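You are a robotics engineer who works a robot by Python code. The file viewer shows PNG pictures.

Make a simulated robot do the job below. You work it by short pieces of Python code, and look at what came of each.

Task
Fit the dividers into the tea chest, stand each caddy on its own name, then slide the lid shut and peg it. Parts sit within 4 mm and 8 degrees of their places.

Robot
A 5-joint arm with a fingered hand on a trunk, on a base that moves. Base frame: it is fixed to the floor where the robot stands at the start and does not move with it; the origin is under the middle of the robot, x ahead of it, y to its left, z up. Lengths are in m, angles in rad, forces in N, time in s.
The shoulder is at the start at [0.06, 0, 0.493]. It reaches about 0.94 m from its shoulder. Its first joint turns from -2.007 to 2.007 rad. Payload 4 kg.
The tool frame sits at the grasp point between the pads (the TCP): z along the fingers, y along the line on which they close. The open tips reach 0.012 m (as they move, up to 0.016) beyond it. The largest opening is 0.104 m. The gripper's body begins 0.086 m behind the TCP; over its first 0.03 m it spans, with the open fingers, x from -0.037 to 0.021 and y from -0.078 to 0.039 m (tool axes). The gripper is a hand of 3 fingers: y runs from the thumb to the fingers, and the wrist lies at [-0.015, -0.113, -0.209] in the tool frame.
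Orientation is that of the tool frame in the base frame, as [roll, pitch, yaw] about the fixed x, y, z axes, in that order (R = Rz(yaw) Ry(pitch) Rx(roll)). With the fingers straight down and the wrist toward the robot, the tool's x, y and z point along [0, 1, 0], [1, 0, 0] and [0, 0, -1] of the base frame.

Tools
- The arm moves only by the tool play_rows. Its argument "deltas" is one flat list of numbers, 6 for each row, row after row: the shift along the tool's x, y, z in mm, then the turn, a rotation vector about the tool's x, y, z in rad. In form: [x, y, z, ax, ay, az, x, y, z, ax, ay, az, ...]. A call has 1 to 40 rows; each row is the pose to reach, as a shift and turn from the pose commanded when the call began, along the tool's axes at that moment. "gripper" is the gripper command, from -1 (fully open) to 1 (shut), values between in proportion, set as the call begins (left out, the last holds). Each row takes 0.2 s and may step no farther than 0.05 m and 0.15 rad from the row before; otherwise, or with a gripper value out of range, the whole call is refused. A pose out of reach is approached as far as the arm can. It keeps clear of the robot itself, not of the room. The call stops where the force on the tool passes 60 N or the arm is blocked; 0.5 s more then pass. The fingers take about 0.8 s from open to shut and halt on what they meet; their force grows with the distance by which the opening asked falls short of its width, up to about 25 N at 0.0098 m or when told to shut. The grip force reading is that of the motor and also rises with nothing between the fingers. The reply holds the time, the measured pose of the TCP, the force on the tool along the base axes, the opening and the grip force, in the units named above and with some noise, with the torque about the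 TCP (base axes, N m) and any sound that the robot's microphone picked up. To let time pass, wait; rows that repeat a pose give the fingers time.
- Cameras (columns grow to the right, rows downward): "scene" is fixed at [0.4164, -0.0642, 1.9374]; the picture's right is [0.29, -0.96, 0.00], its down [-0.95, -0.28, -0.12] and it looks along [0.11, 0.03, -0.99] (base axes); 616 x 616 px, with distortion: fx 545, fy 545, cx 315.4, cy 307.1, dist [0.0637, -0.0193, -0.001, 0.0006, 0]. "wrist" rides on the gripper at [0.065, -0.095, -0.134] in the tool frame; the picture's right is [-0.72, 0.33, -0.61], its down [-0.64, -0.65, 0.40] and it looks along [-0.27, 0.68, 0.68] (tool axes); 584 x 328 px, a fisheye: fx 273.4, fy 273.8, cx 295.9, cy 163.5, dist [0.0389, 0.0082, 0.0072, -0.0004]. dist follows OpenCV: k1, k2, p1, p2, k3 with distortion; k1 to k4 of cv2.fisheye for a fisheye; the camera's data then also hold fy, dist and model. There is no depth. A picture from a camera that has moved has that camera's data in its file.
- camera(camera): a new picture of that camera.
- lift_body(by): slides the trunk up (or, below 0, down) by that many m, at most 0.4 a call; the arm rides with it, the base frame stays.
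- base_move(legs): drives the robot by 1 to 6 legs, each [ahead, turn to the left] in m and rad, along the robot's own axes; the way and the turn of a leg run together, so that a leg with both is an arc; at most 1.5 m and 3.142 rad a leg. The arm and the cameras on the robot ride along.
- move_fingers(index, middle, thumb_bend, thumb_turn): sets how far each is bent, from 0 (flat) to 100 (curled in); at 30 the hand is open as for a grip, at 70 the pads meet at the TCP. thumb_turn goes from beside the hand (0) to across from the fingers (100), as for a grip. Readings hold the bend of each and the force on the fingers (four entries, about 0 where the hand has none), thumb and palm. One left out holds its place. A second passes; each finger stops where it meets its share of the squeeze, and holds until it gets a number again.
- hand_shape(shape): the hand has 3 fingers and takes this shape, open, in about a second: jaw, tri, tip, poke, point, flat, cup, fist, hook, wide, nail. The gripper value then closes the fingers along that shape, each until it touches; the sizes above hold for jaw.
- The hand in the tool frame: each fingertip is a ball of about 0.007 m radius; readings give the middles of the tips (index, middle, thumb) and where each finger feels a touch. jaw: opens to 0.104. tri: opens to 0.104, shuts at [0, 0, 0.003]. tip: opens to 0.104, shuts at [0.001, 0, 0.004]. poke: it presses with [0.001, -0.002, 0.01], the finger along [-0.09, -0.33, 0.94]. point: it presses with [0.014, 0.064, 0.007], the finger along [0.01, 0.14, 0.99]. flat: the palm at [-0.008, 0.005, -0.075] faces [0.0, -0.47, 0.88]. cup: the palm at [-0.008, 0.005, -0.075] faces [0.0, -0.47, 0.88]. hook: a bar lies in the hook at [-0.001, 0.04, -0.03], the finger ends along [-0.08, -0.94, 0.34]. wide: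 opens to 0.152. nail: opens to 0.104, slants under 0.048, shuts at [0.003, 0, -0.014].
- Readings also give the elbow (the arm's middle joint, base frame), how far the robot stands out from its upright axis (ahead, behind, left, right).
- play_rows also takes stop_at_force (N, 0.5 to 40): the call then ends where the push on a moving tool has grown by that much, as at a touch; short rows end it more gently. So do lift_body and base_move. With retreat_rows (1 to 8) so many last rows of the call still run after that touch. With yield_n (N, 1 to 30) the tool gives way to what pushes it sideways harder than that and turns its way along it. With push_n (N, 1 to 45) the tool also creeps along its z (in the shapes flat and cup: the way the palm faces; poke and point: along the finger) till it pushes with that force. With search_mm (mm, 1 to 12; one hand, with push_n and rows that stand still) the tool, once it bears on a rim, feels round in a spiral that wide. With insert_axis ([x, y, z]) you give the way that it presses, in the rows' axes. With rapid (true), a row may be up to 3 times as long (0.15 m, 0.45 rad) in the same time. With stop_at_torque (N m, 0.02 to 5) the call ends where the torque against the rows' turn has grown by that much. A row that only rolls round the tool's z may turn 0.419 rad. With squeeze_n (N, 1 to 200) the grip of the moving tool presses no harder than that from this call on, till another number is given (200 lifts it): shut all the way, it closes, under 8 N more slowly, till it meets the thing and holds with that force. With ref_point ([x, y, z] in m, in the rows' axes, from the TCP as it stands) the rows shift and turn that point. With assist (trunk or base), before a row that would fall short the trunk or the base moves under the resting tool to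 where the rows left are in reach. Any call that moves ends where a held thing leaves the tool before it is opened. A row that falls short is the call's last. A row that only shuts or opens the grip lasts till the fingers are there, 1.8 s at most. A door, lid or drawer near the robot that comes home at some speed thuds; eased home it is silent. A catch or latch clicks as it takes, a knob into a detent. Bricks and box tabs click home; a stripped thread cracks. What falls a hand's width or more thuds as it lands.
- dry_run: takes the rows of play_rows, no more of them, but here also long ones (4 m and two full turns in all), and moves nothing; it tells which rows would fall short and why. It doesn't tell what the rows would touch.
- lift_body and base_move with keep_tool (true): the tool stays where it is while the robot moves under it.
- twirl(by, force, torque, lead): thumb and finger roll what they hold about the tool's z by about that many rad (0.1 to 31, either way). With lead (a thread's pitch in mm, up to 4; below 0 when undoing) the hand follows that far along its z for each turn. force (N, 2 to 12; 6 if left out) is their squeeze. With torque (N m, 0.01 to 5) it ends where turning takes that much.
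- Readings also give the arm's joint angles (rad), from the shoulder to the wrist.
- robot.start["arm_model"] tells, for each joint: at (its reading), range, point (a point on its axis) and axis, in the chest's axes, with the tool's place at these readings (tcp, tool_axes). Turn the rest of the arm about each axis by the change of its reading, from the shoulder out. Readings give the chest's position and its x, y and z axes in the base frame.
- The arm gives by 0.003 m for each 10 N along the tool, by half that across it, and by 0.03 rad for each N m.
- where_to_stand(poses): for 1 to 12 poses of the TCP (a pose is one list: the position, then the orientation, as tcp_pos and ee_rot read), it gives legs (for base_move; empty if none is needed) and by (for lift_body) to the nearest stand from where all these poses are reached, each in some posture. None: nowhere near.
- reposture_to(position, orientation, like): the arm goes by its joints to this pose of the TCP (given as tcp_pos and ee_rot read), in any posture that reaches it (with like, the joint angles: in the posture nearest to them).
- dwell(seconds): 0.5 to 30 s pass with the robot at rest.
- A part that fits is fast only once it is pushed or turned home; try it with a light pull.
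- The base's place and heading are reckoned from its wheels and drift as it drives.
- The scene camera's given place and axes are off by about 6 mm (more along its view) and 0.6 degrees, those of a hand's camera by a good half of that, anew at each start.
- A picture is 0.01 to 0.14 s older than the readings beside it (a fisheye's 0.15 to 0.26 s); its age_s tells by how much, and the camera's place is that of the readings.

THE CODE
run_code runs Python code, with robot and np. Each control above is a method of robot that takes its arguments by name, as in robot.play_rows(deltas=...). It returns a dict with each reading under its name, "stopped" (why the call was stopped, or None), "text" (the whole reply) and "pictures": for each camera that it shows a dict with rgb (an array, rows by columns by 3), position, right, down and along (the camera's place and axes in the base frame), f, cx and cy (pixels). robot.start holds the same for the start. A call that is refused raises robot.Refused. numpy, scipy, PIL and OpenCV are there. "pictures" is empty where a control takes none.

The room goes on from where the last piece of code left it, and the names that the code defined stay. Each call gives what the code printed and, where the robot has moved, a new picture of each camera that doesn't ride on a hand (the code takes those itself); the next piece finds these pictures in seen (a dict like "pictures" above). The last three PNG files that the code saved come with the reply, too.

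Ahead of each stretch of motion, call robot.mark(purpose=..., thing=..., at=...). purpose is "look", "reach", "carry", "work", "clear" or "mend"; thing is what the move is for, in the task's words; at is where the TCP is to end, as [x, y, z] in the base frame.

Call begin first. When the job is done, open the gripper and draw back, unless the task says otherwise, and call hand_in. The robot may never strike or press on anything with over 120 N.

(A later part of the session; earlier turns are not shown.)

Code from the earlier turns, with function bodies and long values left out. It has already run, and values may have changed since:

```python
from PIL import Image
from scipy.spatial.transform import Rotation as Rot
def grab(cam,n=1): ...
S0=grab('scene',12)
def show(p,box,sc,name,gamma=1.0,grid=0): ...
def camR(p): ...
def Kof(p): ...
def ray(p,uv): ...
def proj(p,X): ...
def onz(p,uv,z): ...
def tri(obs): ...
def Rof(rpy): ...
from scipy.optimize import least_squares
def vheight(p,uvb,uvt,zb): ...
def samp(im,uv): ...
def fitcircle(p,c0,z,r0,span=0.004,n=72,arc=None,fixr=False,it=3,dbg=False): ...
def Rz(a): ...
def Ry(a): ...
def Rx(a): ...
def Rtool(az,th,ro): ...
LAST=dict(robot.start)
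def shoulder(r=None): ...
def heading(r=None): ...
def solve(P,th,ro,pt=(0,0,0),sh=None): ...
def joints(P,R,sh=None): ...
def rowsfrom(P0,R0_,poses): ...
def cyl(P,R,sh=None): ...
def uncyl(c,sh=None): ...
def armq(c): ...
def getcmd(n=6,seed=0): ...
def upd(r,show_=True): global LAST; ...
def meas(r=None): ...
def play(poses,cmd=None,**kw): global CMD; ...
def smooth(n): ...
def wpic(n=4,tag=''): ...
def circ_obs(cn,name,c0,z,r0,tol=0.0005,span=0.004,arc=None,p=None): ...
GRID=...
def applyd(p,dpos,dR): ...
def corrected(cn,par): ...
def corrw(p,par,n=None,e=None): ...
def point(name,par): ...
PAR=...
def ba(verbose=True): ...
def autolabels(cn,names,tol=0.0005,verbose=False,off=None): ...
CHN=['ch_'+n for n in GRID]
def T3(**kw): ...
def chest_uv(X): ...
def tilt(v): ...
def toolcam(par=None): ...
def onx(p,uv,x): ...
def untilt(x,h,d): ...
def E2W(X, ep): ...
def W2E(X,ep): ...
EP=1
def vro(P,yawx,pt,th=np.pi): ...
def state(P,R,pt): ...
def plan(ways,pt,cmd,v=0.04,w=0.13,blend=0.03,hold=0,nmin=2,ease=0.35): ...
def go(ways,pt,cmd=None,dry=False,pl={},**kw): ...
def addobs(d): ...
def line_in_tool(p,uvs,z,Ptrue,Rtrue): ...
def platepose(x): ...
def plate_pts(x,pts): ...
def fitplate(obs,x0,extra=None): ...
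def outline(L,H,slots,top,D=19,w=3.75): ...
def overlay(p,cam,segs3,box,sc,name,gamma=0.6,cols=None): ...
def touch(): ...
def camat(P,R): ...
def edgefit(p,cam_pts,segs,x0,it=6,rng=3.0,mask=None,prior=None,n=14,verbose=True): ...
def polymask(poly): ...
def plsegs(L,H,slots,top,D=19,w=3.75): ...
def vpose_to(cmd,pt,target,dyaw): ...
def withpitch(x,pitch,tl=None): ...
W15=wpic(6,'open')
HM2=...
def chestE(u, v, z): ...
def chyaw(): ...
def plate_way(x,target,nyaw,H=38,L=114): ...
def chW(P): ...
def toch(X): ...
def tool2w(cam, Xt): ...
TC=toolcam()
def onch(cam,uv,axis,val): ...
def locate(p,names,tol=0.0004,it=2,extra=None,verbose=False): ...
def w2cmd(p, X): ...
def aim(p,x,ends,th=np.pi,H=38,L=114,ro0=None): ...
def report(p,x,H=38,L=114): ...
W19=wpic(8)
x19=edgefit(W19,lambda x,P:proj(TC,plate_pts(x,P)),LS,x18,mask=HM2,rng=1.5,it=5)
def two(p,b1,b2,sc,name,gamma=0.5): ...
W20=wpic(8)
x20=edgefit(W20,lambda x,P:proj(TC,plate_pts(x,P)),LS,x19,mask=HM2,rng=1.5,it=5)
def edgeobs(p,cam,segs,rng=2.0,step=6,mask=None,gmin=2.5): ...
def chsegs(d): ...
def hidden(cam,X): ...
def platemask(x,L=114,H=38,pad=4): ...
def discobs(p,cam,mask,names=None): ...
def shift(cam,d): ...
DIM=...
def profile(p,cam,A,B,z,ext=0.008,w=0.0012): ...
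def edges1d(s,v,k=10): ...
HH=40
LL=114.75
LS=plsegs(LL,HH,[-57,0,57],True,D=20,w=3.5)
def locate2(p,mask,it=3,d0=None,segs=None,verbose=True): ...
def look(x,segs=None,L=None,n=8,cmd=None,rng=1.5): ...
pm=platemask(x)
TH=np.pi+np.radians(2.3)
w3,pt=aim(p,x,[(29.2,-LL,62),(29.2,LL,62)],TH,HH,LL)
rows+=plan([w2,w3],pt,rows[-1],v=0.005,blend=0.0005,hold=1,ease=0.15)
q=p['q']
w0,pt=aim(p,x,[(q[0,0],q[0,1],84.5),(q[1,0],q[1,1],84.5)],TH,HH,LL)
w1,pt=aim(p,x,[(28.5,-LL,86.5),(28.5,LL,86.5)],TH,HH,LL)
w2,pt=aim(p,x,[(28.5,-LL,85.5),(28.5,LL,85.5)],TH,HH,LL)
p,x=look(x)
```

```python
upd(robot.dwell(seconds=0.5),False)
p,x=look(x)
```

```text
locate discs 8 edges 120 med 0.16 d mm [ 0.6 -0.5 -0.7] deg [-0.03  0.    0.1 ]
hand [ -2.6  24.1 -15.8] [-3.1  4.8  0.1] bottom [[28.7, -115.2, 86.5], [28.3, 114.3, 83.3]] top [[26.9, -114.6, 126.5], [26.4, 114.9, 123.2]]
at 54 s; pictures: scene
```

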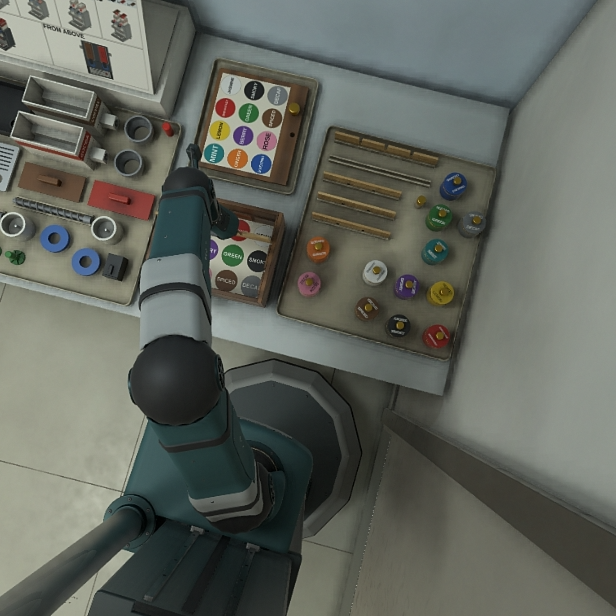

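```python
w1,pt=aim(p,x,[(28.55,-LL-0.1,82),(28.55,LL-0.1,82)],TH,HH,LL)
w2,pt=aim(p,x,[(28.6,-LL,78),(28.6,LL,78)],TH,HH,LL)
w3,pt=aim(p,x,[(29.1,-LL,58),(29.1,LL,58)],TH,HH,LL)
robot.mark(purpose='carry',thing='long divider',at=list(solve(w3[:3],w3[3],w3[4],pt)[0]))
go([w1,w2,w3],pt,cmd=p['cmd'],pl=dict(v=0.005,blend=0.0005,hold=2,ease=0.15),stop_at_force=4)
p,x=look(x)
```

```text
stop: None | t 56.0 tcp [0.6259, 0.2337, 0.8512] [-2.513, 0.037, 0.007] F [-0.5, 0.0, -0.4] T [-0.02, 0.03, 0.01] w 0.0372 gf 7.8
   bend [99.0, 76.0, 77.0, 97.0] ff [1.1, 7.8, 0.0, 0.0, 6.6, 0.1] tips [[0.0058, -0.0047, -0.0569], [-0.0106, -0.0043, -0.0067], [0.006, 0.0061, -0.0058]] q [-0.442, 0.518, 0.0, 1.859, 0.0, 0.806, 2.004] chest [0.1322, 0.0009, 1.0408]
    {'mean force': [0.68, 0.19, -0.06], 'touch': [[0.0011, 0.0227, -0.0355], [-0.0052, -0.0035, -0.0063], [0.0001, 0.0033, -0.0077]], "joints allow a turn about the tool's z of": [0.0, 0.0]}
locate discs 8 edges 97 med 0.16 d mm [ 0.3 -1.3 -1.3] deg [0.01 0.06 0.23]
hand [ -2.7  24.1 -15.5] [-3.1  4.7  0.1] bottom [[28.8, -115.4, 58.6], [28.4, 114.1, 55.6]] top [[27.0, -114.9, 98.6], [26.6, 114.6, 95.6]]
at 56 s; pictures: scene
```

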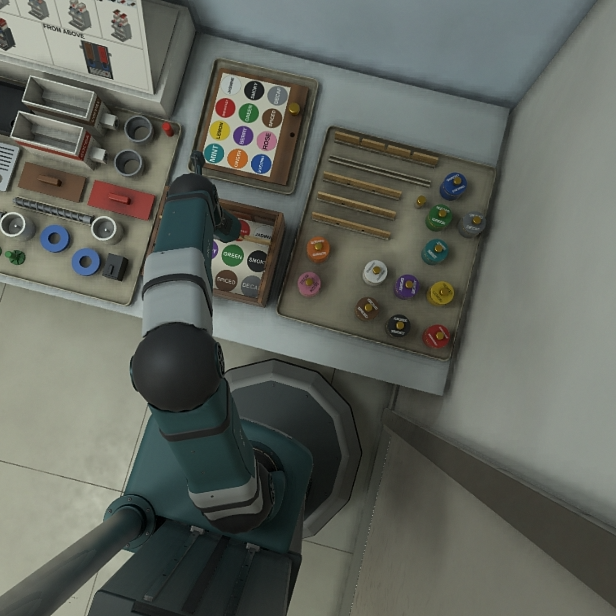

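```python
w1,pt=aim(p,x,[(29.2,-LL-0.2,40),(29.2,LL-0.2,40)],TH,HH,LL)
w2,pt=aim(p,x,[(29.2,-LL-0.2,-0.5),(29.2,LL-0.2,-0.5)],TH,HH,LL)
robot.mark(purpose='carry',thing='long divider',at=list(solve(w2[:3],w2[3],w2[4],pt)[0]))
go([w1,w2],pt,cmd=p['cmd'],pl=dict(v=0.006,blend=0.002,hold=1,ease=0.6),stop_at_force=4)
p,x=look(x)
overlay(p,TC,[plate_pts(x,s) for s in LS],(160,30,440,328),3,'a.png')
```

```text
stop: None | t 58.9 tcp [0.6267, 0.234, 0.7945] [-2.512, 0.037, 0.001] F [-0.3, -0.4, 0.1] T [0.03, 0.03, 0.03] w 0.0372 gf 7.9
   bend [99.0, 76.0, 78.0, 97.0] ff [1.7, 8.4, 0.1, 0.0, 6.2, 0.1] tips [[0.0058, -0.0047, -0.0569], [-0.0106, -0.0043, -0.0067], [0.0069, 0.0058, -0.0054]] q [-0.442, 0.635, 0.0, 1.864, 0.0, 0.684, 2.011] chest [0.1323, 0.0009, 1.0408]
    {'touch': [[0.0007, 0.0231, -0.0361], [-0.0055, -0.0035, -0.0065], [0.0006, 0.0014, -0.0092]], "joints allow a turn about the tool's z of": [0.0, 0.0]}
locate discs 2 edges 56 med 0.15 d mm [ 0.3 -0.2  2.1] deg [ 0.06  0.07 -0.11]
hand [ -2.9  23.8 -14.5] [-3.6  4.1 -0.3] bottom [[29.0, -113.9, 4.1], [28.1, 115.6, -0.3]] top [[27.6, -113.1, 44.1], [26.8, 116.4, 39.7]]
at 59 s; pictures: scene, a.png
```

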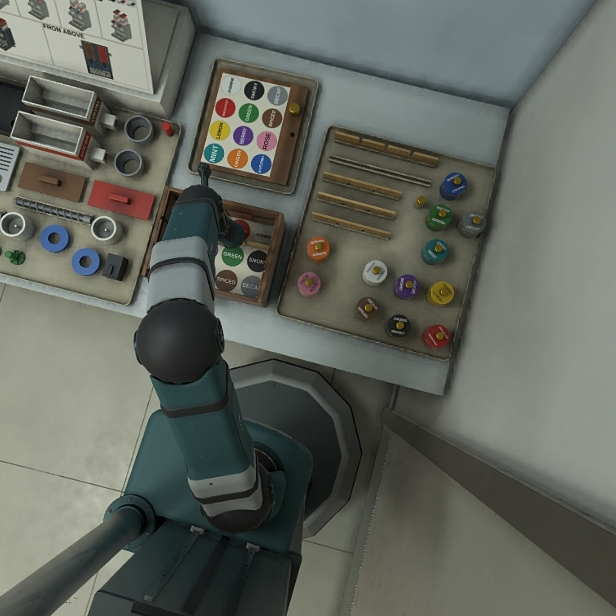

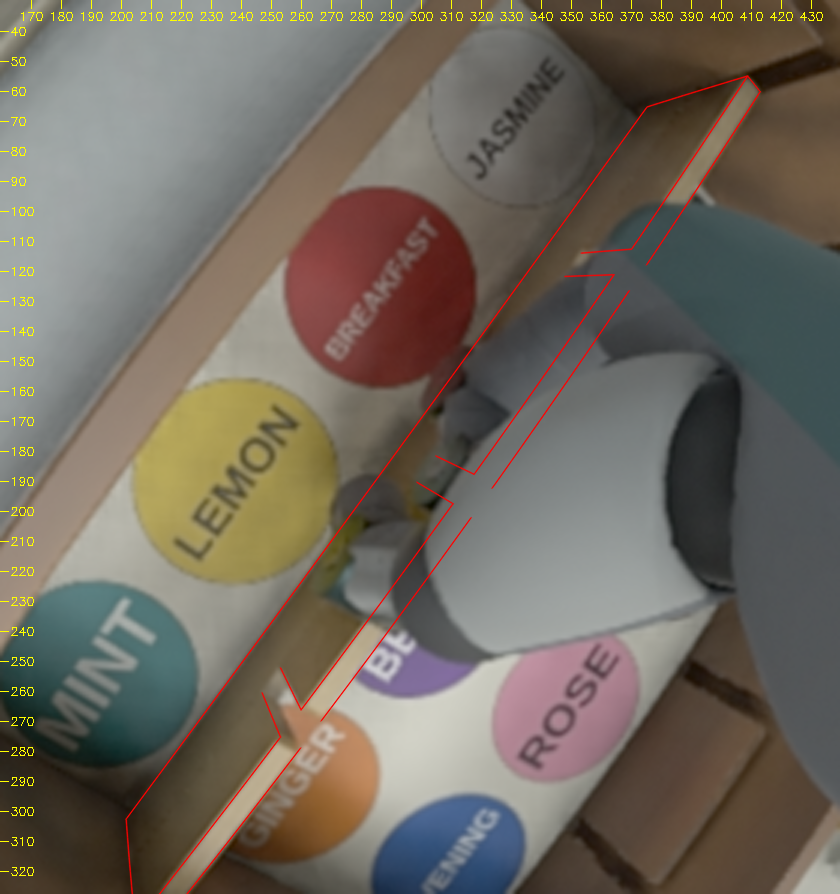

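```python
cmd=p['cmd']; PTM=untilt(-2.5,6,-3); s0=state(*cmd,PTM); vv=np.r_[Rz(chyaw())[:,1],0,0]; uu=np.r_[Rz(chyaw())[:,0],0,0]; zz=np.array([0,0,1.,0,0])
robot.mark(purpose='clear',thing='long divider',at=list(cmd[0]+[0,0,0.03]))
upd(robot.move_fingers(thumb_bend=76,thumb_turn=87)); print(touch())
def keepyaw(s,pt,cmd):
    s=np.array(s); s[4]=vro(s[:3],np.arctan2(cmd[1][1,0],cmd[1][0,0]),pt,s[3]); return s
ways=[keepyaw(s0+a,PTM,cmd) for a in (vv*0.004-zz*0.0015,vv*0.012+zz*0.002,vv*0.016+zz*0.008,vv*0.016+zz*0.03)]
go(ways,PTM,cmd=cmd,pl=dict(v=0.008,blend=0.003,hold=1)); print(touch())
W21=wpic(6); W21['cmd']=CMD; show(W21,(130,20,440,328),3,'a.png',0.6,10);
```

```text
stop: None | t 60.2 tcp [0.6276, 0.2347, 0.7956] [-2.512, 0.037, 0.005] F [0.6, 1.7, 0.4] T [0.03, 0.03, 0.11] w 0.0376 gf 3.6
   bend [98.0, 75.0, 80.0, 88.0] ff [3.2, 3.2, 0.0, 0.0, 0.1, 0.0] tips [[0.007, -0.0053, -0.0541], [-0.0112, -0.0028, -0.0046], [0.0167, 0.0027, -0.0029]] q [-0.442, 0.634, 0.0, 1.862, 0.0, 0.684, 2.007] chest [0.1322, 0.0009, 1.0409]
    {'mean force': [-1.15, 0.13, -0.04], 'touch': [[0.0006, 0.0241, -0.0351], [-0.0056, -0.004, -0.005], None]}
[array([  0.6,  40.4, -13.5]), array([-5.6, -0.2, -6.4]), None]
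stop: None | t 62.4 tcp [0.6256, 0.2505, 0.8251] [-2.514, 0.036, 0.001] F [-0.6, 0.3, -1.1] T [0.0, -0.03, 0.02] w 0.0407 gf 0.0
   bend [100.0, 76.0, 82.0, 88.0] ff [0.0, 0.0, 0.0, 0.0, 0.1, 0.0] tips [[0.0053, -0.0054, -0.0578], [-0.0103, -0.0041, -0.0073], [0.0173, 0.0055, -0.0053]] q [-0.475, 0.586, 0.0, 1.836, 0.0, 0.759, 2.046] chest [0.1322, 0.0009, 1.0408]
    {"joints allow a turn about the tool's z of": [0.0, 0.0]}
[]
at 62 s; pictures: scene, a.png
```

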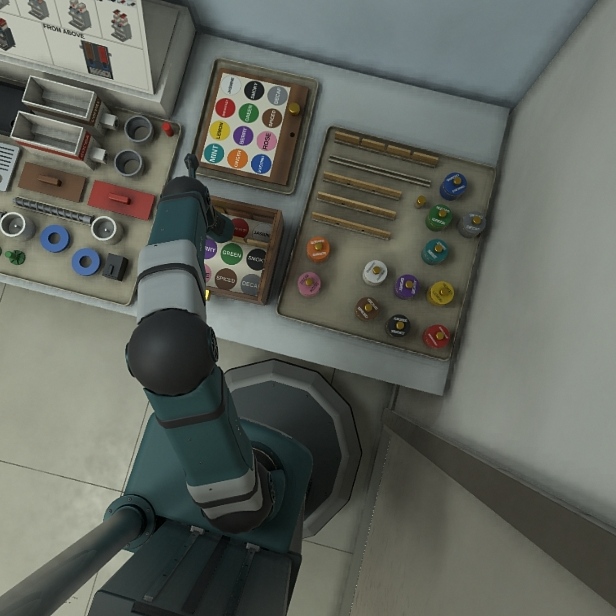

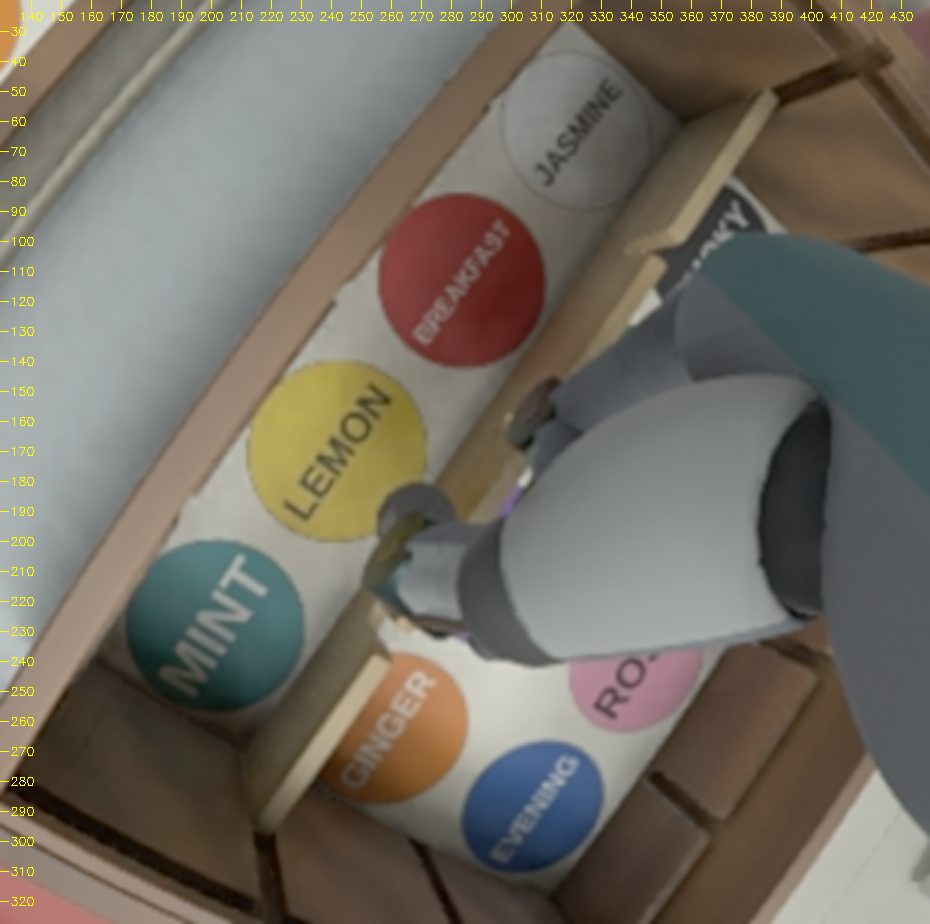

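```python
SC=corrected('S',PAR)
def scene(n=6):
    s=grab('scene',n); c=dict(SC); c['rgb']=s['rgb']; return c
S6=scene()
for n in ['ch_green','ch_spiced','ch_smoky','ch_breakfast','lid_berry','lid_evening','lid_rose']:
    X=point(n,PAR); c,r,e=fitcircle(S6,X,X[2],0.0239 if n[0]=='c' else 0.0221,span=0.006,it=4); print(n,np.round((c-X[:2])*1000,1),round(r,4),round(e,5))
a=show(S0,(180,190,300,320),6,None,0.6,10); b=show(S6,(180,190,300,320),6,None,0.6,10); Image.fromarray(np.hstack([a,b])).save('a.png')
```

```text
ch_green [2.6 2.7] 0.0241 0.00022
ch_spiced [2.9 1.8] 0.0241 0.00027
ch_smoky [3.4 2.9] 0.024 0.0003
ch_breakfast [2.2 4.3] 0.0245 0.00143
lid_berry [-0.  0.] 0.0224 0.00021
lid_evening [-0. -0.] 0.0224 0.00022
lid_rose [ 0.2 -0.1] 0.0227 0.00044
at 62 s; pictures: a.png
```

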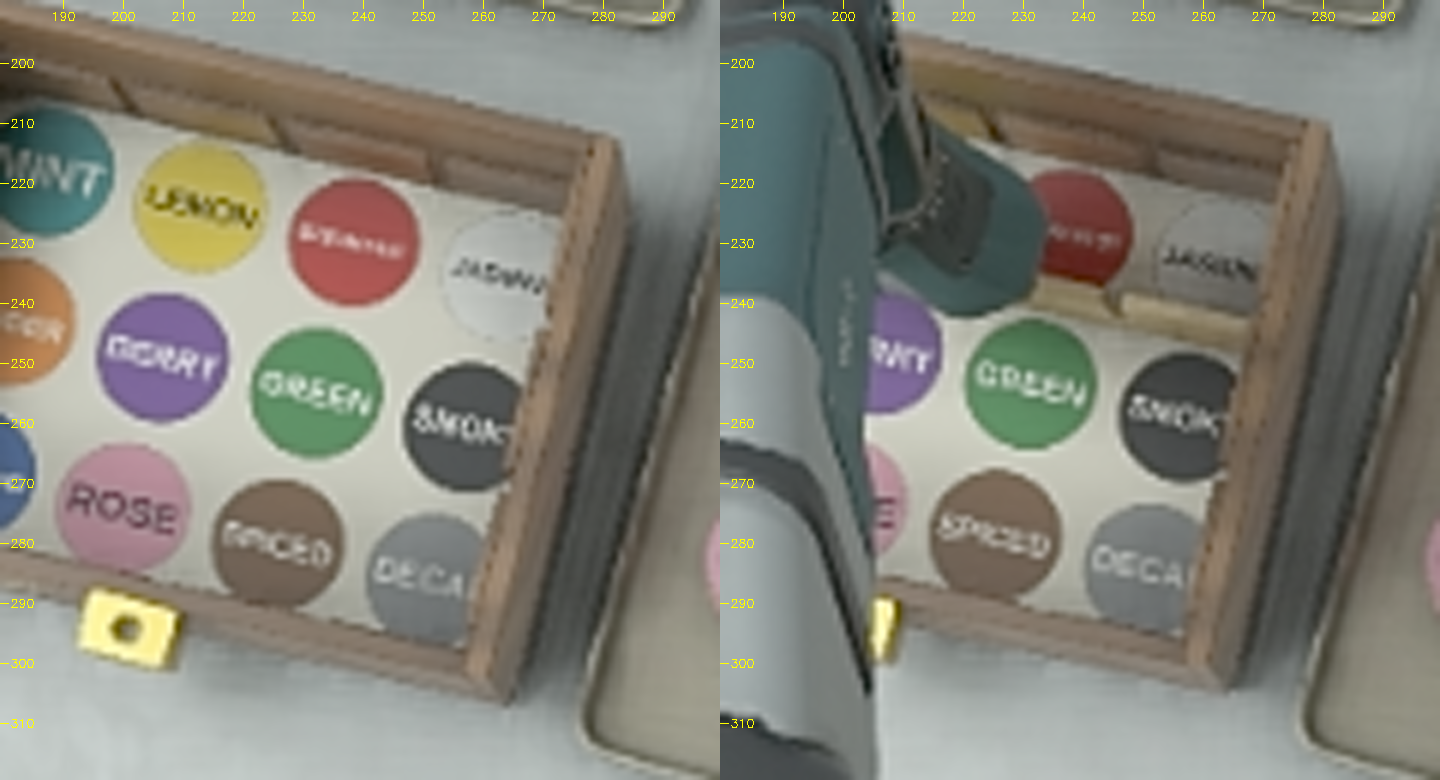

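```python
CH0=PAR['CH'].copy(); SC0=dict(SC)
def update_chest(s,names=None,verbose=True):
    X=[];U=[];got=[]
    for n in names or CHN:
        if n in('ch_jasmine',): continue
        x=point(n,PAR); c,r,e=fitcircle(s,x,x[2],0.0241,span=0.004,it=4)
        if e<0.00033 and abs(r-0.0241)<0.0007: X.append(np.array(GRID[n[3:]])*PAR['CH'][4]);U.append(c);got.append(n)
    if len(X)<2: print('few',got); return
    X=np.array(X);U=np.array(U)
    r=least_squares(lambda g:((g[:2]+X@Rz(g[2])[:2,:2].T)-U).ravel(),PAR['CH'][[0,1,3]],loss='soft_l1',f_scale=0.0002)
    PAR['CH']=PAR['CH'].copy(); PAR['CH'][[0,1,3]]=r.x
    if verbose: print('chest',len(got),'moved mm',np.round((r.x[:2]-CH0[:2])*1000,1),'deg',round(np.degrees(r.x[2]-CH0[3]),2),'res',round(abs(r.fun).max()*1000,2))
update_chest(S6)
PTM=untilt(-2.5,6,-3)
def pickpose(cen,yawn,l,z,pt,maxD=0.694,th0=np.pi):
    n_=np.array([np.cos(yawn),np.sin(yawn),0]); t_=np.array([-n_[1],n_[0],0]); gp=cen+t_*l; gp[2]=z; th=th0
    while True:
        ro=vro(gp,yawn,pt,th)
        if joints(*solve(gp,th,ro,pt)[:2])['D']<=maxD: break
        th-=0.002
    return np.r_[gp,th,ro],n_,t_
X=onz(camat(*W15['cmd']),[(346.7,30.3)],0.8032); print(X)
cen=np.array([0.9178,-0.0725,0.8032]); yawn=np.radians(1.2)
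hv,n_,t_=pickpose(cen,yawn,0.014,0.8032+0.022,PTM); print(hv,np.degrees(hv[3]))
cmd=CMD; s0=state(*cmd,PTM); a=s0.copy(); a[2]=0.895; b=hv.copy(); b[2]=0.885; b[0]-=0.03
robot.mark(purpose='reach',thing='second long divider',at=list(solve(hv[:3],hv[3],hv[4],PTM)[0]))
go([a,b,hv],PTM,cmd=cmd,pl=dict(v=0.04,blend=[0.03,0.04],hold=2))
W22=wpic(6); W22['cmd']=CMD; show(W22,(150,20,430,328),3.5,'a.png',0.6,10);
```

```text
chest 2 moved mm [2.3 2.7] deg 0.92 res 0.13
[[ 0.9206 -0.1857  0.8032]]
[ 0.9175 -0.0585  0.8252  3.0336  1.4267] 173.8120558125878
stop: None | t 67.0 tcp [0.9202, -0.0523, 0.822] [-2.511, -0.102, 0.023] F [0.2, -1.1, 0.0] T [-0.01, 0.02, 0.0] w 0.0406 gf 0.0
   bend [100.0, 76.0, 82.0, 88.0] ff [0.0, 0.0, 0.0, 0.0, 0.1, 0.1] tips [[0.0053, -0.0054, -0.0578], [-0.0103, -0.0041, -0.0073], [0.0173, 0.0055, -0.0053]] q [0.124, 1.337, 0.0, 0.417, 0.0, 1.283, 1.424] chest [0.1323, 0.0008, 1.0408]
    {'mean force': [-0.21, -0.23, 0.04], "joints allow a turn about the tool's z of": [0.0, 0.0]}
at 67 s; pictures: scene, a.png
```

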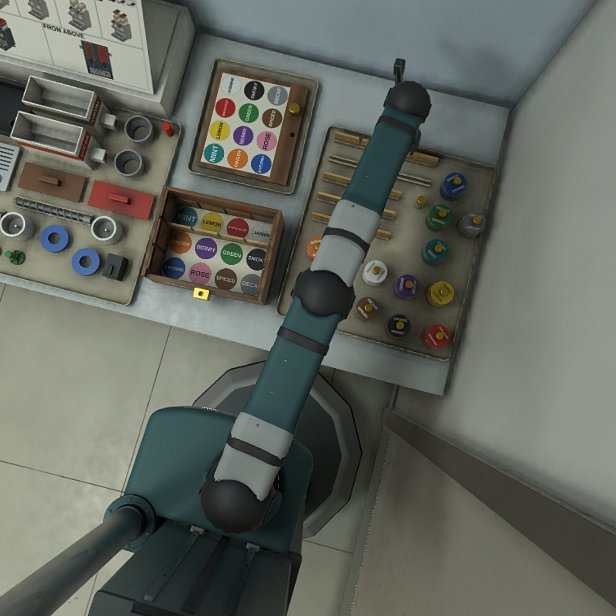

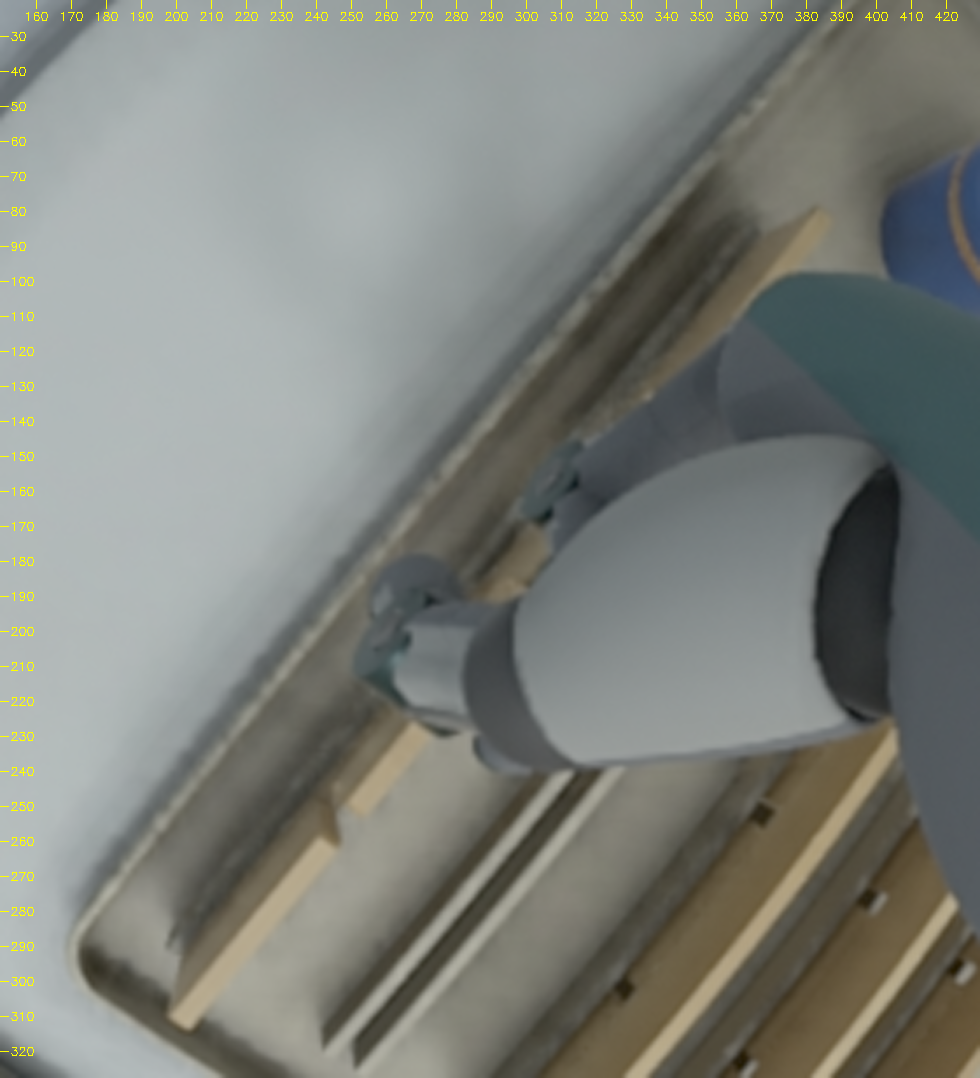

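```python
update_chest(scene())
def rackplate(p,uvs,L):
    cam=camat(*p['cmd']); X=onz(cam,uvs,0.802); k=2*L/1000/np.linalg.norm(X[0]-X[1]); z=cam['position'][2]+(0.802-cam['position'][2])*k
    print('z by length',z); return cam,z
cam,z=rackplate(W22,[(201,312.8),(386,81)],LL)
z=0.8025
X=onz(cam,[(201,312.8),(386,81)],z); cen=X.mean(0); t_=(X[0]-X[1]); yawn=np.arctan2(-t_[0],t_[1]); print(X,cen,np.degrees(yawn),tilt((X-CMD[0])@CMD[1]))
PTG=untilt(-1.8,6,-11.5)   # where the plate's top edge is to lie
g,n_,t_=pickpose(cen,yawn,0.013,z,PTG); print(g,np.degrees(g[3]))
u=g+[-0.0005,0,0.014,0,0]; 
robot.mark(purpose='reach',thing='second long divider',at=list(solve(g[:3],g[3],g[4],PTG)[0]))
go([u,g],PTG,cmd=CMD,pl=dict(v=0.009,blend=0.005),stop_at_force=5)
print(tilt(LAST['fingertips']),touch())
if not LAST['stopped']:
    upd(robot.move_fingers(thumb_turn=100)); print(tilt(LAST['fingertips']),touch())
```

```text
chest 5 moved mm [2.2 2.8] deg 1.02 res 0.2
z by length 0.8014336506649823
[[ 0.9134  0.0414  0.8025]
 [ 0.9199 -0.1867  0.8025]] [ 0.9167 -0.0727  0.8025] 1.6389719899497137 [[ -6.9045 -94.2844  17.7986]
 [ -5.1662 133.8731  21.5384]]
[ 0.9163 -0.0597  0.8025  3.0356  1.4171] 173.92664737161394
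stop: stopped in row 5: the force on the tool changed by as much as was asked; the commanded pose now lies on the row's line, as far along as the tool got | t 69.0 tcp [0.9182, -0.0548, 0.7938] [-2.511, -0.102, 0.023] F [-0.1, 0.2, 0.5] T [0.01, 0.0, -0.02] w 0.0389 gf 0.1
   bend [99.0, 75.0, 82.0, 88.0] ff [0.1, 0.0, 0.1, 0.0, 0.1, 0.0] tips [[0.0046, -0.0046, -0.0564], [-0.0107, -0.0019, -0.0062], [0.0173, 0.0055, -0.0053]] q [0.127, 1.375, 0.0, 0.424, 0.0, 1.237, 1.422] chest [0.1322, 0.0008, 1.0408]
    {"joints allow a turn about the tool's z of": [0.0, 0.0], 'stopped in row 5': "the force on the tool changed by as much as was asked; the commanded pose now lies on the row's line, as far along as the tool got"}
[[  4.6     30.2691 -47.8111]
 [-10.7      2.2139  -6.095 ]
 [ 17.3      7.5821  -0.9227]] []
at 69 s; pictures: scene
```

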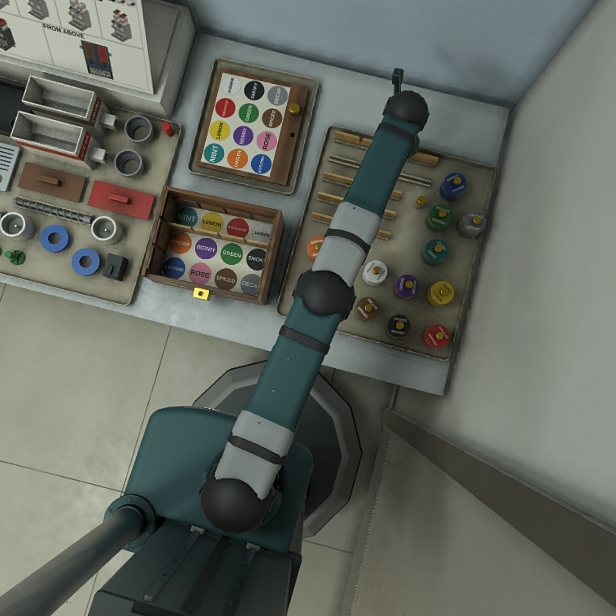

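```python
W23=wpic(8); W23['cmd']=getcmd()[:2]; print(W23['cmd'][0],CMD[0])
Pc,Rc=W23['cmd']; e0=tilt((X-Pc)@Rc); print(e0)
x0=[*e0.mean(0),-np.arctan2(e0[1,0]-e0[0,0],229),np.radians(-6),np.arctan2(e0[1,2]-e0[0,2],229)]
LT=[s for s in LS if s[0][2]==0 and s[1][2]==0]
x=edgefit(W23,lambda y,P:proj(TC,plate_pts(y,P)),LT,x0,mask=HM2,rng=2,it=6,n=25,prior=lambda y:[(y[4]-x0[4])*50,(y[5]-x0[5])*300,(y[2]-x0[2])*.5]); print(x[:3],np.degrees(x[3:]))
overlay(W23,TC,[plate_pts(x,s) for s in LT],(170,40,430,328),3.5,'a.png')
```

```text
[ 0.9188 -0.0539  0.7943] [ 0.9191 -0.0538  0.7912]
[[ -1.7866 -95.223   -9.9403]
 [ -1.7166 132.942   -6.2537]]
edgefit n 74 / 174 med 0.05
[-0.2043 18.0051 -7.9867] [-0.0526 -5.9753  0.9188]
at 69 s; pictures: scene, a.png
```

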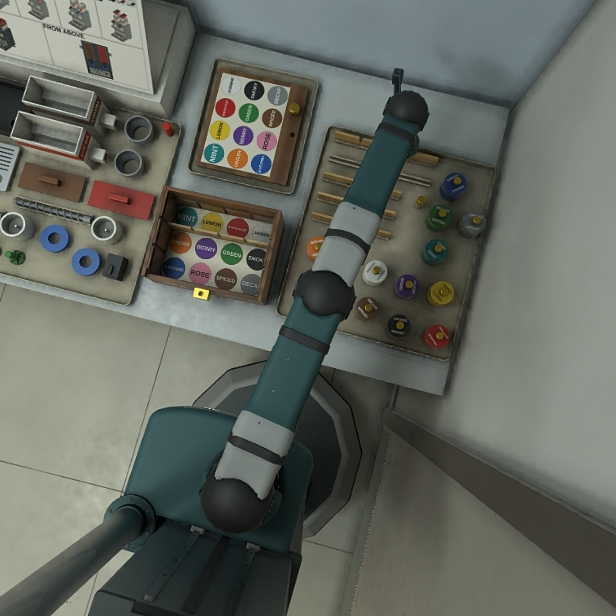

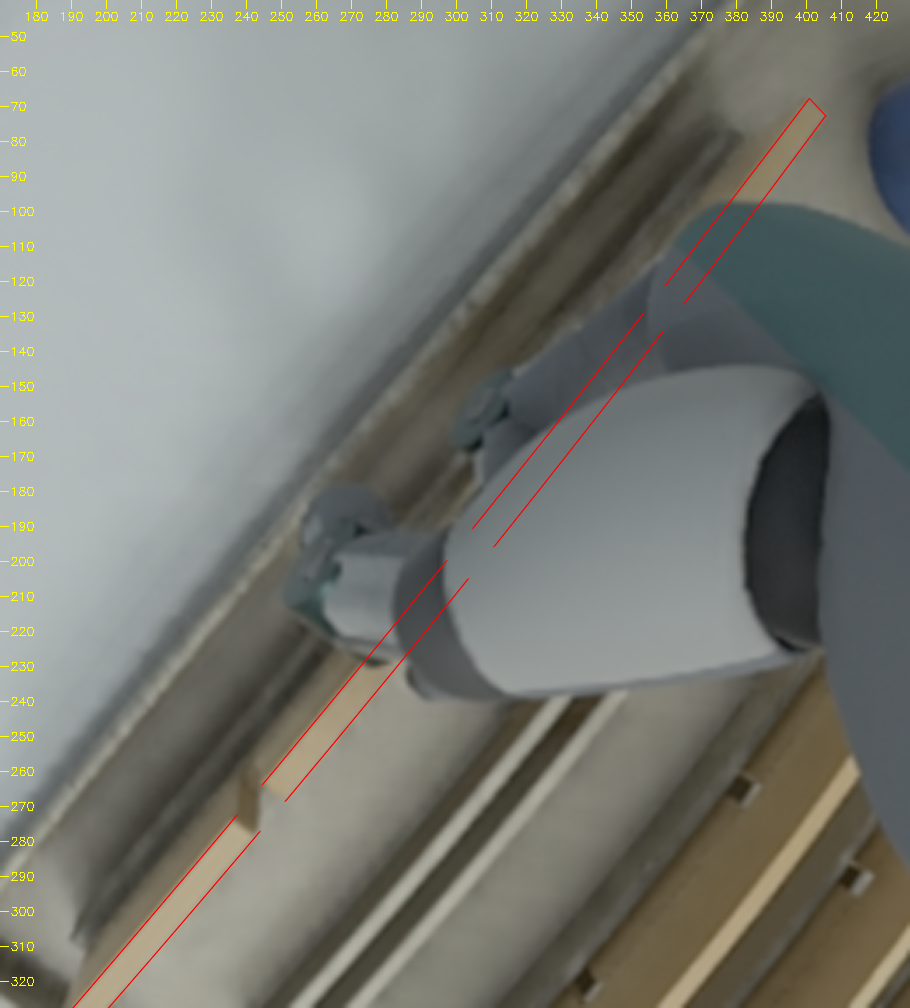

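```python
cmd=W23['cmd']; s0=state(*cmd,PTG)
g=keepyaw(s0+np.r_[n_*0.0024,0,0]+[0,0,-0.0035,0,0],PTG,cmd); u=g+[0,0,0.003,0,0]
print(joints(*solve(g[:3],g[3],g[4],PTG)[:2]))
go([u,g],PTG,cmd=cmd,pl=dict(v=0.004,blend=0.001),stop_at_force=5)
print(tilt(LAST['fingertips']),touch())
if not LAST['stopped']:
    upd(robot.move_fingers(thumb_turn=100)); print(tilt(LAST['fingertips']),touch())
```

```text
{'az': np.float64(-0.12562579599481757), 'th': np.float64(3.03540562700421), 'ro': np.float64(1.4177268265064693), 'off': np.float64(4.905736094854029e-18), 'r': np.float64(0.6956307156108132), 'dz': np.float64(-0.01692257014774845), 'D': np.float64(0.6958365223826769)}
stop: stopped in row 2: the force on the tool changed by as much as was asked; the commanded pose now lies on the row's line, as far along as the tool got | t 70.0 tcp [0.92, -0.055, 0.7933] [-2.511, -0.103, 0.02] F [-6.1, -1.8, 1.0] T [-0.05, 0.02, -0.16] w 0.0402 gf 3.5
   bend [100.0, 76.0, 82.0, 88.0] ff [1.2, 5.8, 0.0, 0.0, 0.0, 0.1] tips [[0.0039, -0.0048, -0.0575], [-0.0103, -0.0047, -0.0075], [0.0173, 0.0055, -0.0053]] q [0.127, 1.398, 0.0, 0.38, 0.0, 1.26, 1.424] chest [0.1318, 0.0007, 1.0408]
    {'touch': [[0.0031, 0.024, -0.0303], [-0.0043, 0.0155, -0.0113], None], "joints allow a turn about the tool's z of": [0.0, 0.0], 'stopped in row 2': "the force on the tool changed by as much as was asked; the commanded pose now lies on the row's line, as far along as the tool got"}
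[[  3.9     30.7714 -48.81  ]
 [-10.3      0.7601  -8.8183]
 [ 17.3      7.5821  -0.9227]] [array([ 3.1, 37.4, -9.8]), array([-4.3, 19.2,  0.3]), None]
at 70 s; pictures: scene
```

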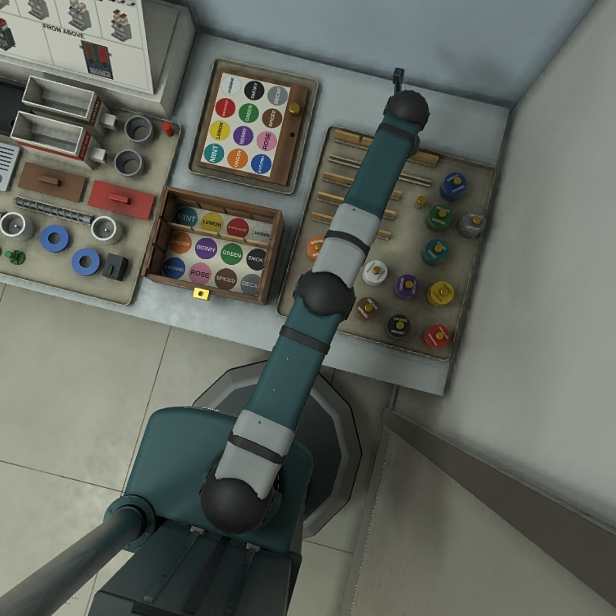

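```python
cmd=getcmd()[:2]; s0=state(*cmd,PTG); print(cmd[0])
u=keepyaw(s0+np.r_[-n_*0.004,0,0],PTG,cmd); g=keepyaw(s0+np.r_[-n_*0.006,0,0]+[0,0,-0.002,0,0],PTG,cmd)
go([u,g],PTG,cmd=cmd,pl=dict(v=0.004,blend=0.001))
print(tilt(LAST['fingertips']),touch())
upd(robot.move_fingers(thumb_turn=100)); print(tilt(LAST['fingertips']),touch())
```

```text
[ 0.9216 -0.0537  0.7937]
stop: None | t 71.2 tcp [0.9166, -0.0555, 0.791] [-2.512, -0.103, 0.028] F [-0.3, 0.2, 0.9] T [-0.03, 0.04, 0.01] w 0.0396 gf 2.8
   bend [100.0, 76.0, 82.0, 88.0] ff [2.4, 2.1, 0.1, 0.0, 0.0, 0.0] tips [[0.0048, -0.0044, -0.0571], [-0.0095, -0.0061, -0.007], [0.0173, 0.0055, -0.0053]] q [0.127, 1.34, 0.0, 0.499, 0.0, 1.197, 1.415] chest [0.1323, 0.0007, 1.0408]
    {'touch': [[0.0033, 0.0233, -0.0319], [-0.0022, 0.0322, -0.032], None], "joints allow a turn about the tool's z of": [0.0, 0.0]}
[[  4.8     30.8501 -48.2498]
 [ -9.5     -0.6589  -9.2615]
 [ 17.3      7.5821  -0.9227]] [array([  3.3,  37.8, -11.5]), array([-2.2, 45. , -6.2]), None]
stop: None | t 72.5 tcp [0.9161, -0.0539, 0.7917] [-2.511, -0.102, 0.024] F [0.2, -0.2, 0.4] T [0.0, 0.0, 0.04] w 0.0391 gf 0.8
   bend [100.0, 76.0, 69.0, 93.0] ff [0.1, 0.7, 0.1, 0.0, 0.7, 0.0] tips [[0.005, -0.0053, -0.0583], [-0.0097, -0.0044, -0.0083], [0.0084, -0.0012, -0.0038]] q [0.127, 1.342, 0.0, 0.494, 0.0, 1.201, 1.421] chest [0.132, 0.0008, 1.0408]
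    {'mean force': [0.45, 0.45, 0.93], 'touch': [None, [-0.0038, -0.004, -0.0093], [0.0014, -0.0091, -0.0088]]}
[[  5.      30.8535 -49.7498]
 [ -9.7      1.4812  -9.2766]
 [  8.4      1.3286  -3.757 ]] [None, array([-3.8,  2.4, -9.8]), array([  1.4,  -2. , -12.5])]
at 72 s; pictures: scene
```

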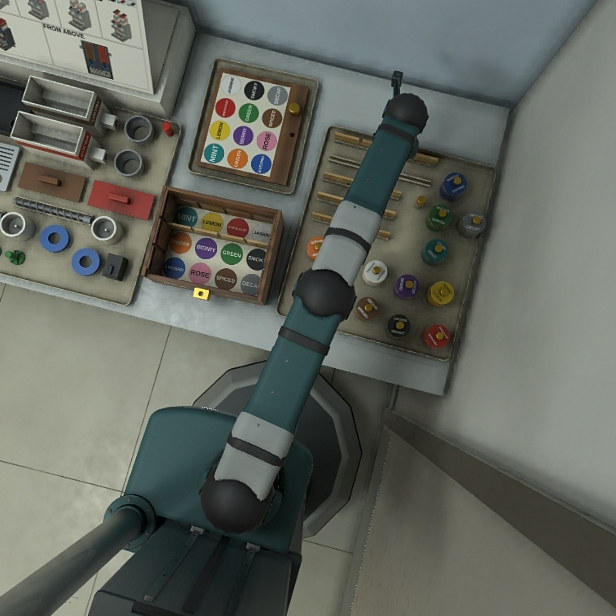

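```python
upd(robot.dwell(seconds=1.0)); print(tilt(LAST['fingertips']),touch())
if LAST['finger forces'][4]>3:
    cmd=CMD; s0=state(*cmd,PTG)
    b=keepyaw(s0+[-0.004,0,0.05,0,0],PTG,cmd); a=keepyaw(s0+[0,0,0.015,0,0],PTG,cmd)
    robot.mark(purpose='carry',thing='second long divider',at=list(solve(b[:3],b[3],b[4],PTG)[0]))
    go([a,b],PTG,cmd=cmd,pl=dict(v=0.014,blend=0.004,hold=1,ease=0.15)); print(tilt(LAST['fingertips']),touch())
    W24=wpic(8); W24['cmd']=CMD
    x=edgefit(W24,lambda y,P:proj(TC,plate_pts(y,P)),LS,[-2.5,19,-11.5,np.radians(-2.5),np.radians(3.8),np.radians(0.9)],mask=HM2,rng=2.5,it=8,n=25); print(x[:3],np.degrees(x[3:]))
    overlay(W24,TC,[plate_pts(x,s) for s in LS],(170,40,430,328),3.2,'a.png')
```

```text
stop: None | t 73.5 tcp [0.9164, -0.054, 0.7916] [-2.512, -0.101, 0.027] F [-1.1, 0.0, -0.4] T [0.01, 0.02, -0.07] w 0.0374 gf 3.4
   bend [100.0, 76.0, 69.0, 93.0] ff [1.2, 3.5, 0.1, 0.0, 1.8, 0.0] tips [[0.0057, -0.0048, -0.0587], [-0.0097, -0.0048, -0.0075], [0.0092, 0.0007, -0.0058]] q [0.127, 1.344, 0.0, 0.494, 0.0, 1.201, 1.419] chest [0.1322, 0.0008, 1.0408]
    {'mean force': [-0.43, 0.29, 0.07], 'touch': [[0.0023, 0.0237, -0.0321], [-0.0033, 0.0325, -0.0342], [0.002, -0.0067, -0.0101]]}
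[[  5.7     31.4936 -49.7683]
 [ -9.7      0.6802  -8.8785]
 [  9.2      4.0496  -4.2108]] [array([  2.3,  38.2, -11.4]), array([-3.3, 46.5, -7.8]), array([  2. ,   0.7, -12.1])]
at 73 s; pictures: scene
```

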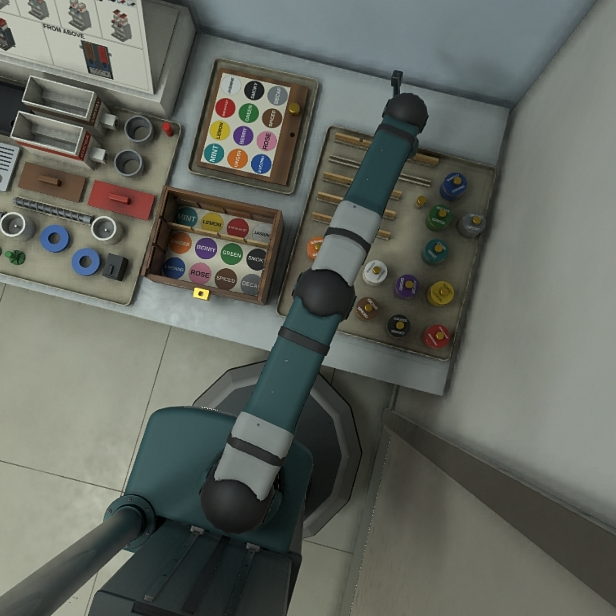

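```python
upd(robot.dwell(seconds=1.5)); print(tilt(LAST['fingertips']),touch())
```

```text
stop: None | t 75.0 tcp [0.9164, -0.054, 0.7916] [-2.512, -0.101, 0.027] F [-0.3, -0.3, -0.2] T [0.02, -0.01, -0.06] w 0.0374 gf 3.1
   bend [100.0, 76.0, 69.0, 93.0] ff [1.2, 3.5, 0.0, 0.0, 1.9, 0.1] tips [[0.0057, -0.0048, -0.0587], [-0.0097, -0.0048, -0.0075], [0.0092, 0.0007, -0.0058]] q [0.127, 1.344, 0.0, 0.494, 0.0, 1.201, 1.419] chest [0.1322, 0.0008, 1.0408]
    {'mean force': [-0.42, -0.21, -0.03], 'touch': [[0.0012, 0.0223, -0.0319], [-0.0027, 0.0335, -0.0334], [0.0022, -0.0069, -0.0105]]}
[[  5.7     31.4936 -49.7683]
 [ -9.7      0.6802  -8.8785]
 [  9.2      4.0496  -4.2108]] [array([  1.2,  37. , -12.1]), array([-2.7, 46.9, -6.5]), array([  2.2,   0.8, -12.5])]
at 75 s; pictures: scene
```

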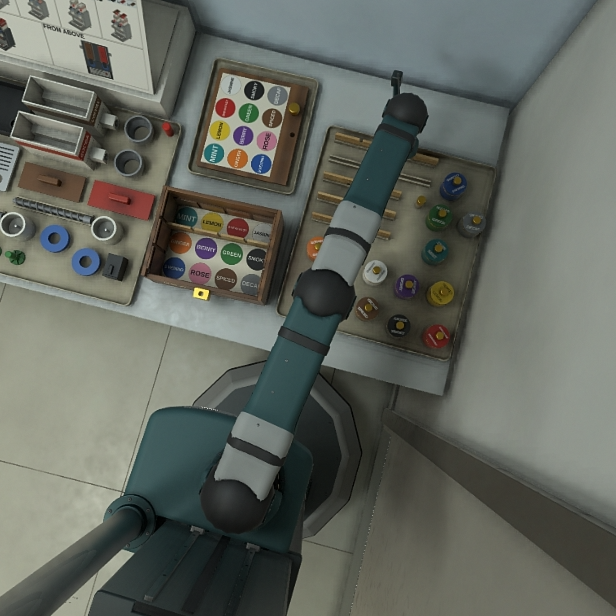

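```python
cmd=CMD; s0=state(*cmd,PTG)
b=keepyaw(s0+[-0.004,0,0.05,0,0],PTG,cmd); a=keepyaw(s0+[0,0,0.015,0,0],PTG,cmd)
robot.mark(purpose='carry',thing='second long divider',at=list(solve(b[:3],b[3],b[4],PTG)[0]))
go([a,b],PTG,cmd=cmd,pl=dict(v=0.012,blend=0.004,hold=1,ease=0.15)); print(tilt(LAST['fingertips']),touch())
W24=wpic(8); W24['cmd']=CMD
x=edgefit(W24,lambda y,P:proj(TC,plate_pts(y,P)),LS,[-2,21,-10.5,np.radians(-2),np.radians(3),np.radians(0.9)],mask=HM2,rng=2.5,it=8,n=25); print(x[:3],np.degrees(x[3:]))
overlay(W24,TC,[plate_pts(x,s) for s in LS],(170,40,430,328),3.2,'a.png')
```

```text
stop: None | t 76.6 tcp [0.9106, -0.0548, 0.8414] [-2.51, -0.102, 0.03] F [0.1, 0.5, 0.0] T [-0.03, 0.02, 0.0] w 0.0369 gf 1.4
   bend [100.0, 76.0, 74.0, 94.0] ff [0.0, 1.4, 0.1, 0.1, 1.4, 0.0] tips [[0.005, -0.0044, -0.0577], [-0.0102, -0.0032, -0.0077], [0.0082, 0.0042, -0.007]] q [0.129, 1.227, 0.0, 0.579, 0.0, 1.232, 1.415] chest [0.1322, 0.0008, 1.0408]
    {'touch': [None, [-0.0037, -0.0044, -0.0079], [0.0015, 0.0006, -0.0092]], "joints allow a turn about the tool's z of": [0.0, 0.0]}
[[  5.      31.2112 -48.729 ]
 [-10.2      2.0784  -8.0753]
 [  8.2      7.567   -3.0628]] [None, array([-3.7,  1.2, -9. ]), array([ 1.5,  6. , -7. ])]
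edgefit n 116 / 349 med 0.69
[-5.3961 18.6441 -7.6862] [-2.872  10.6733 -0.6269]
at 77 s; pictures: scene, a.png
```

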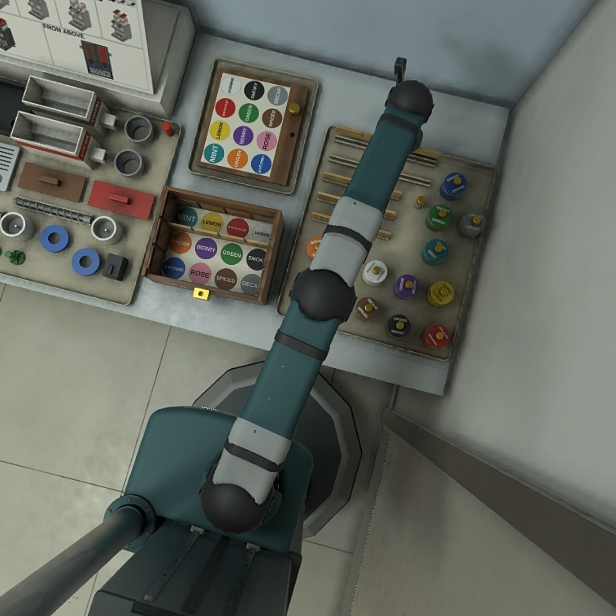

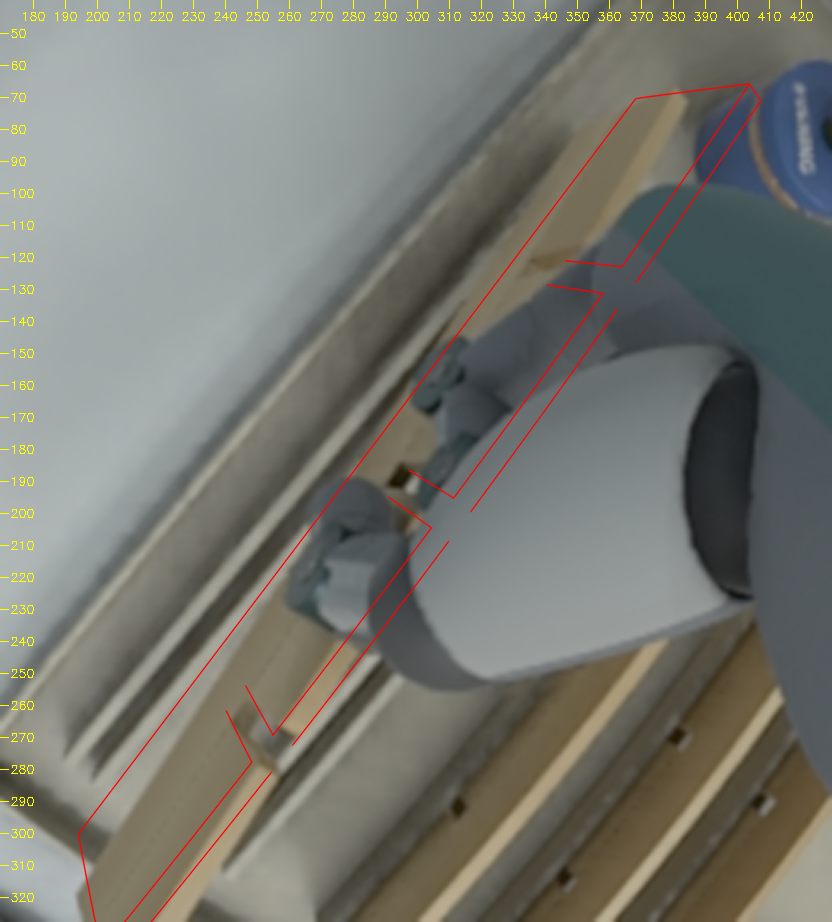

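```python
obs=[((2.5,LL,0),(380.5,66.5)),((-2.5,LL,0),(384.8,71.5)),((2.5,LL,HH),(352,81)),((2.5,-LL,HH),(193.3,318)),((2.5,-60.5,20),(241,266)),((2.5,-60.5,0),(251,280)),((2.5,53.5,20),(335,124))]
x=fitplate(obs,[0,20,-8,np.radians(-5),0.1,0.2])
x=edgefit(W24,lambda y,P:proj(TC,plate_pts(y,P)),LS,x,mask=HM2,rng=1.5,it=6,n=25); print(x[:3],np.degrees(x[3:]))
overlay(W24,TC,[plate_pts(x,s) for s in LS],(170,40,430,328),3.2,'a.png')
Pc,Rc=CMD
rl=onz(camat(Pc,Rc),[(189.7,276.5),(198.7,282.5),(296,153)],0.773); print(rl)
B=plate_pts(x,[(0,LL,HH),(0,0,HH),(0,-LL,HH),(0,-15,3)])@Rc.T+Pc; print(B)
```

```text
pos [-1.2686 22.4944 -6.8266] deg [-2.4757  3.6909 10.7534] sd [0.3665 0.4758 0.6077] [0.186  0.76   0.3935] res [ 1.2  0.1  0.9 -0.3 -1.2 -0.2  0.1  0.6  0.4  0.  -0.3 -3.5 -4.2  4.3]
edgefit n 163 / 349 med 0.14
[-1.234  22.5601 -6.8352] [-2.5329  4.4636 10.9646]
[[ 0.9208  0.0426  0.773 ]
 [ 0.9112  0.0419  0.773 ]
 [ 0.9216 -0.103   0.773 ]]
[[ 0.9288 -0.1816  0.7908]
 [ 0.9168 -0.069   0.8099]
 [ 0.9049  0.0435  0.829 ]
 [ 0.9092 -0.0611  0.8483]]
at 77 s; pictures: a.png
```

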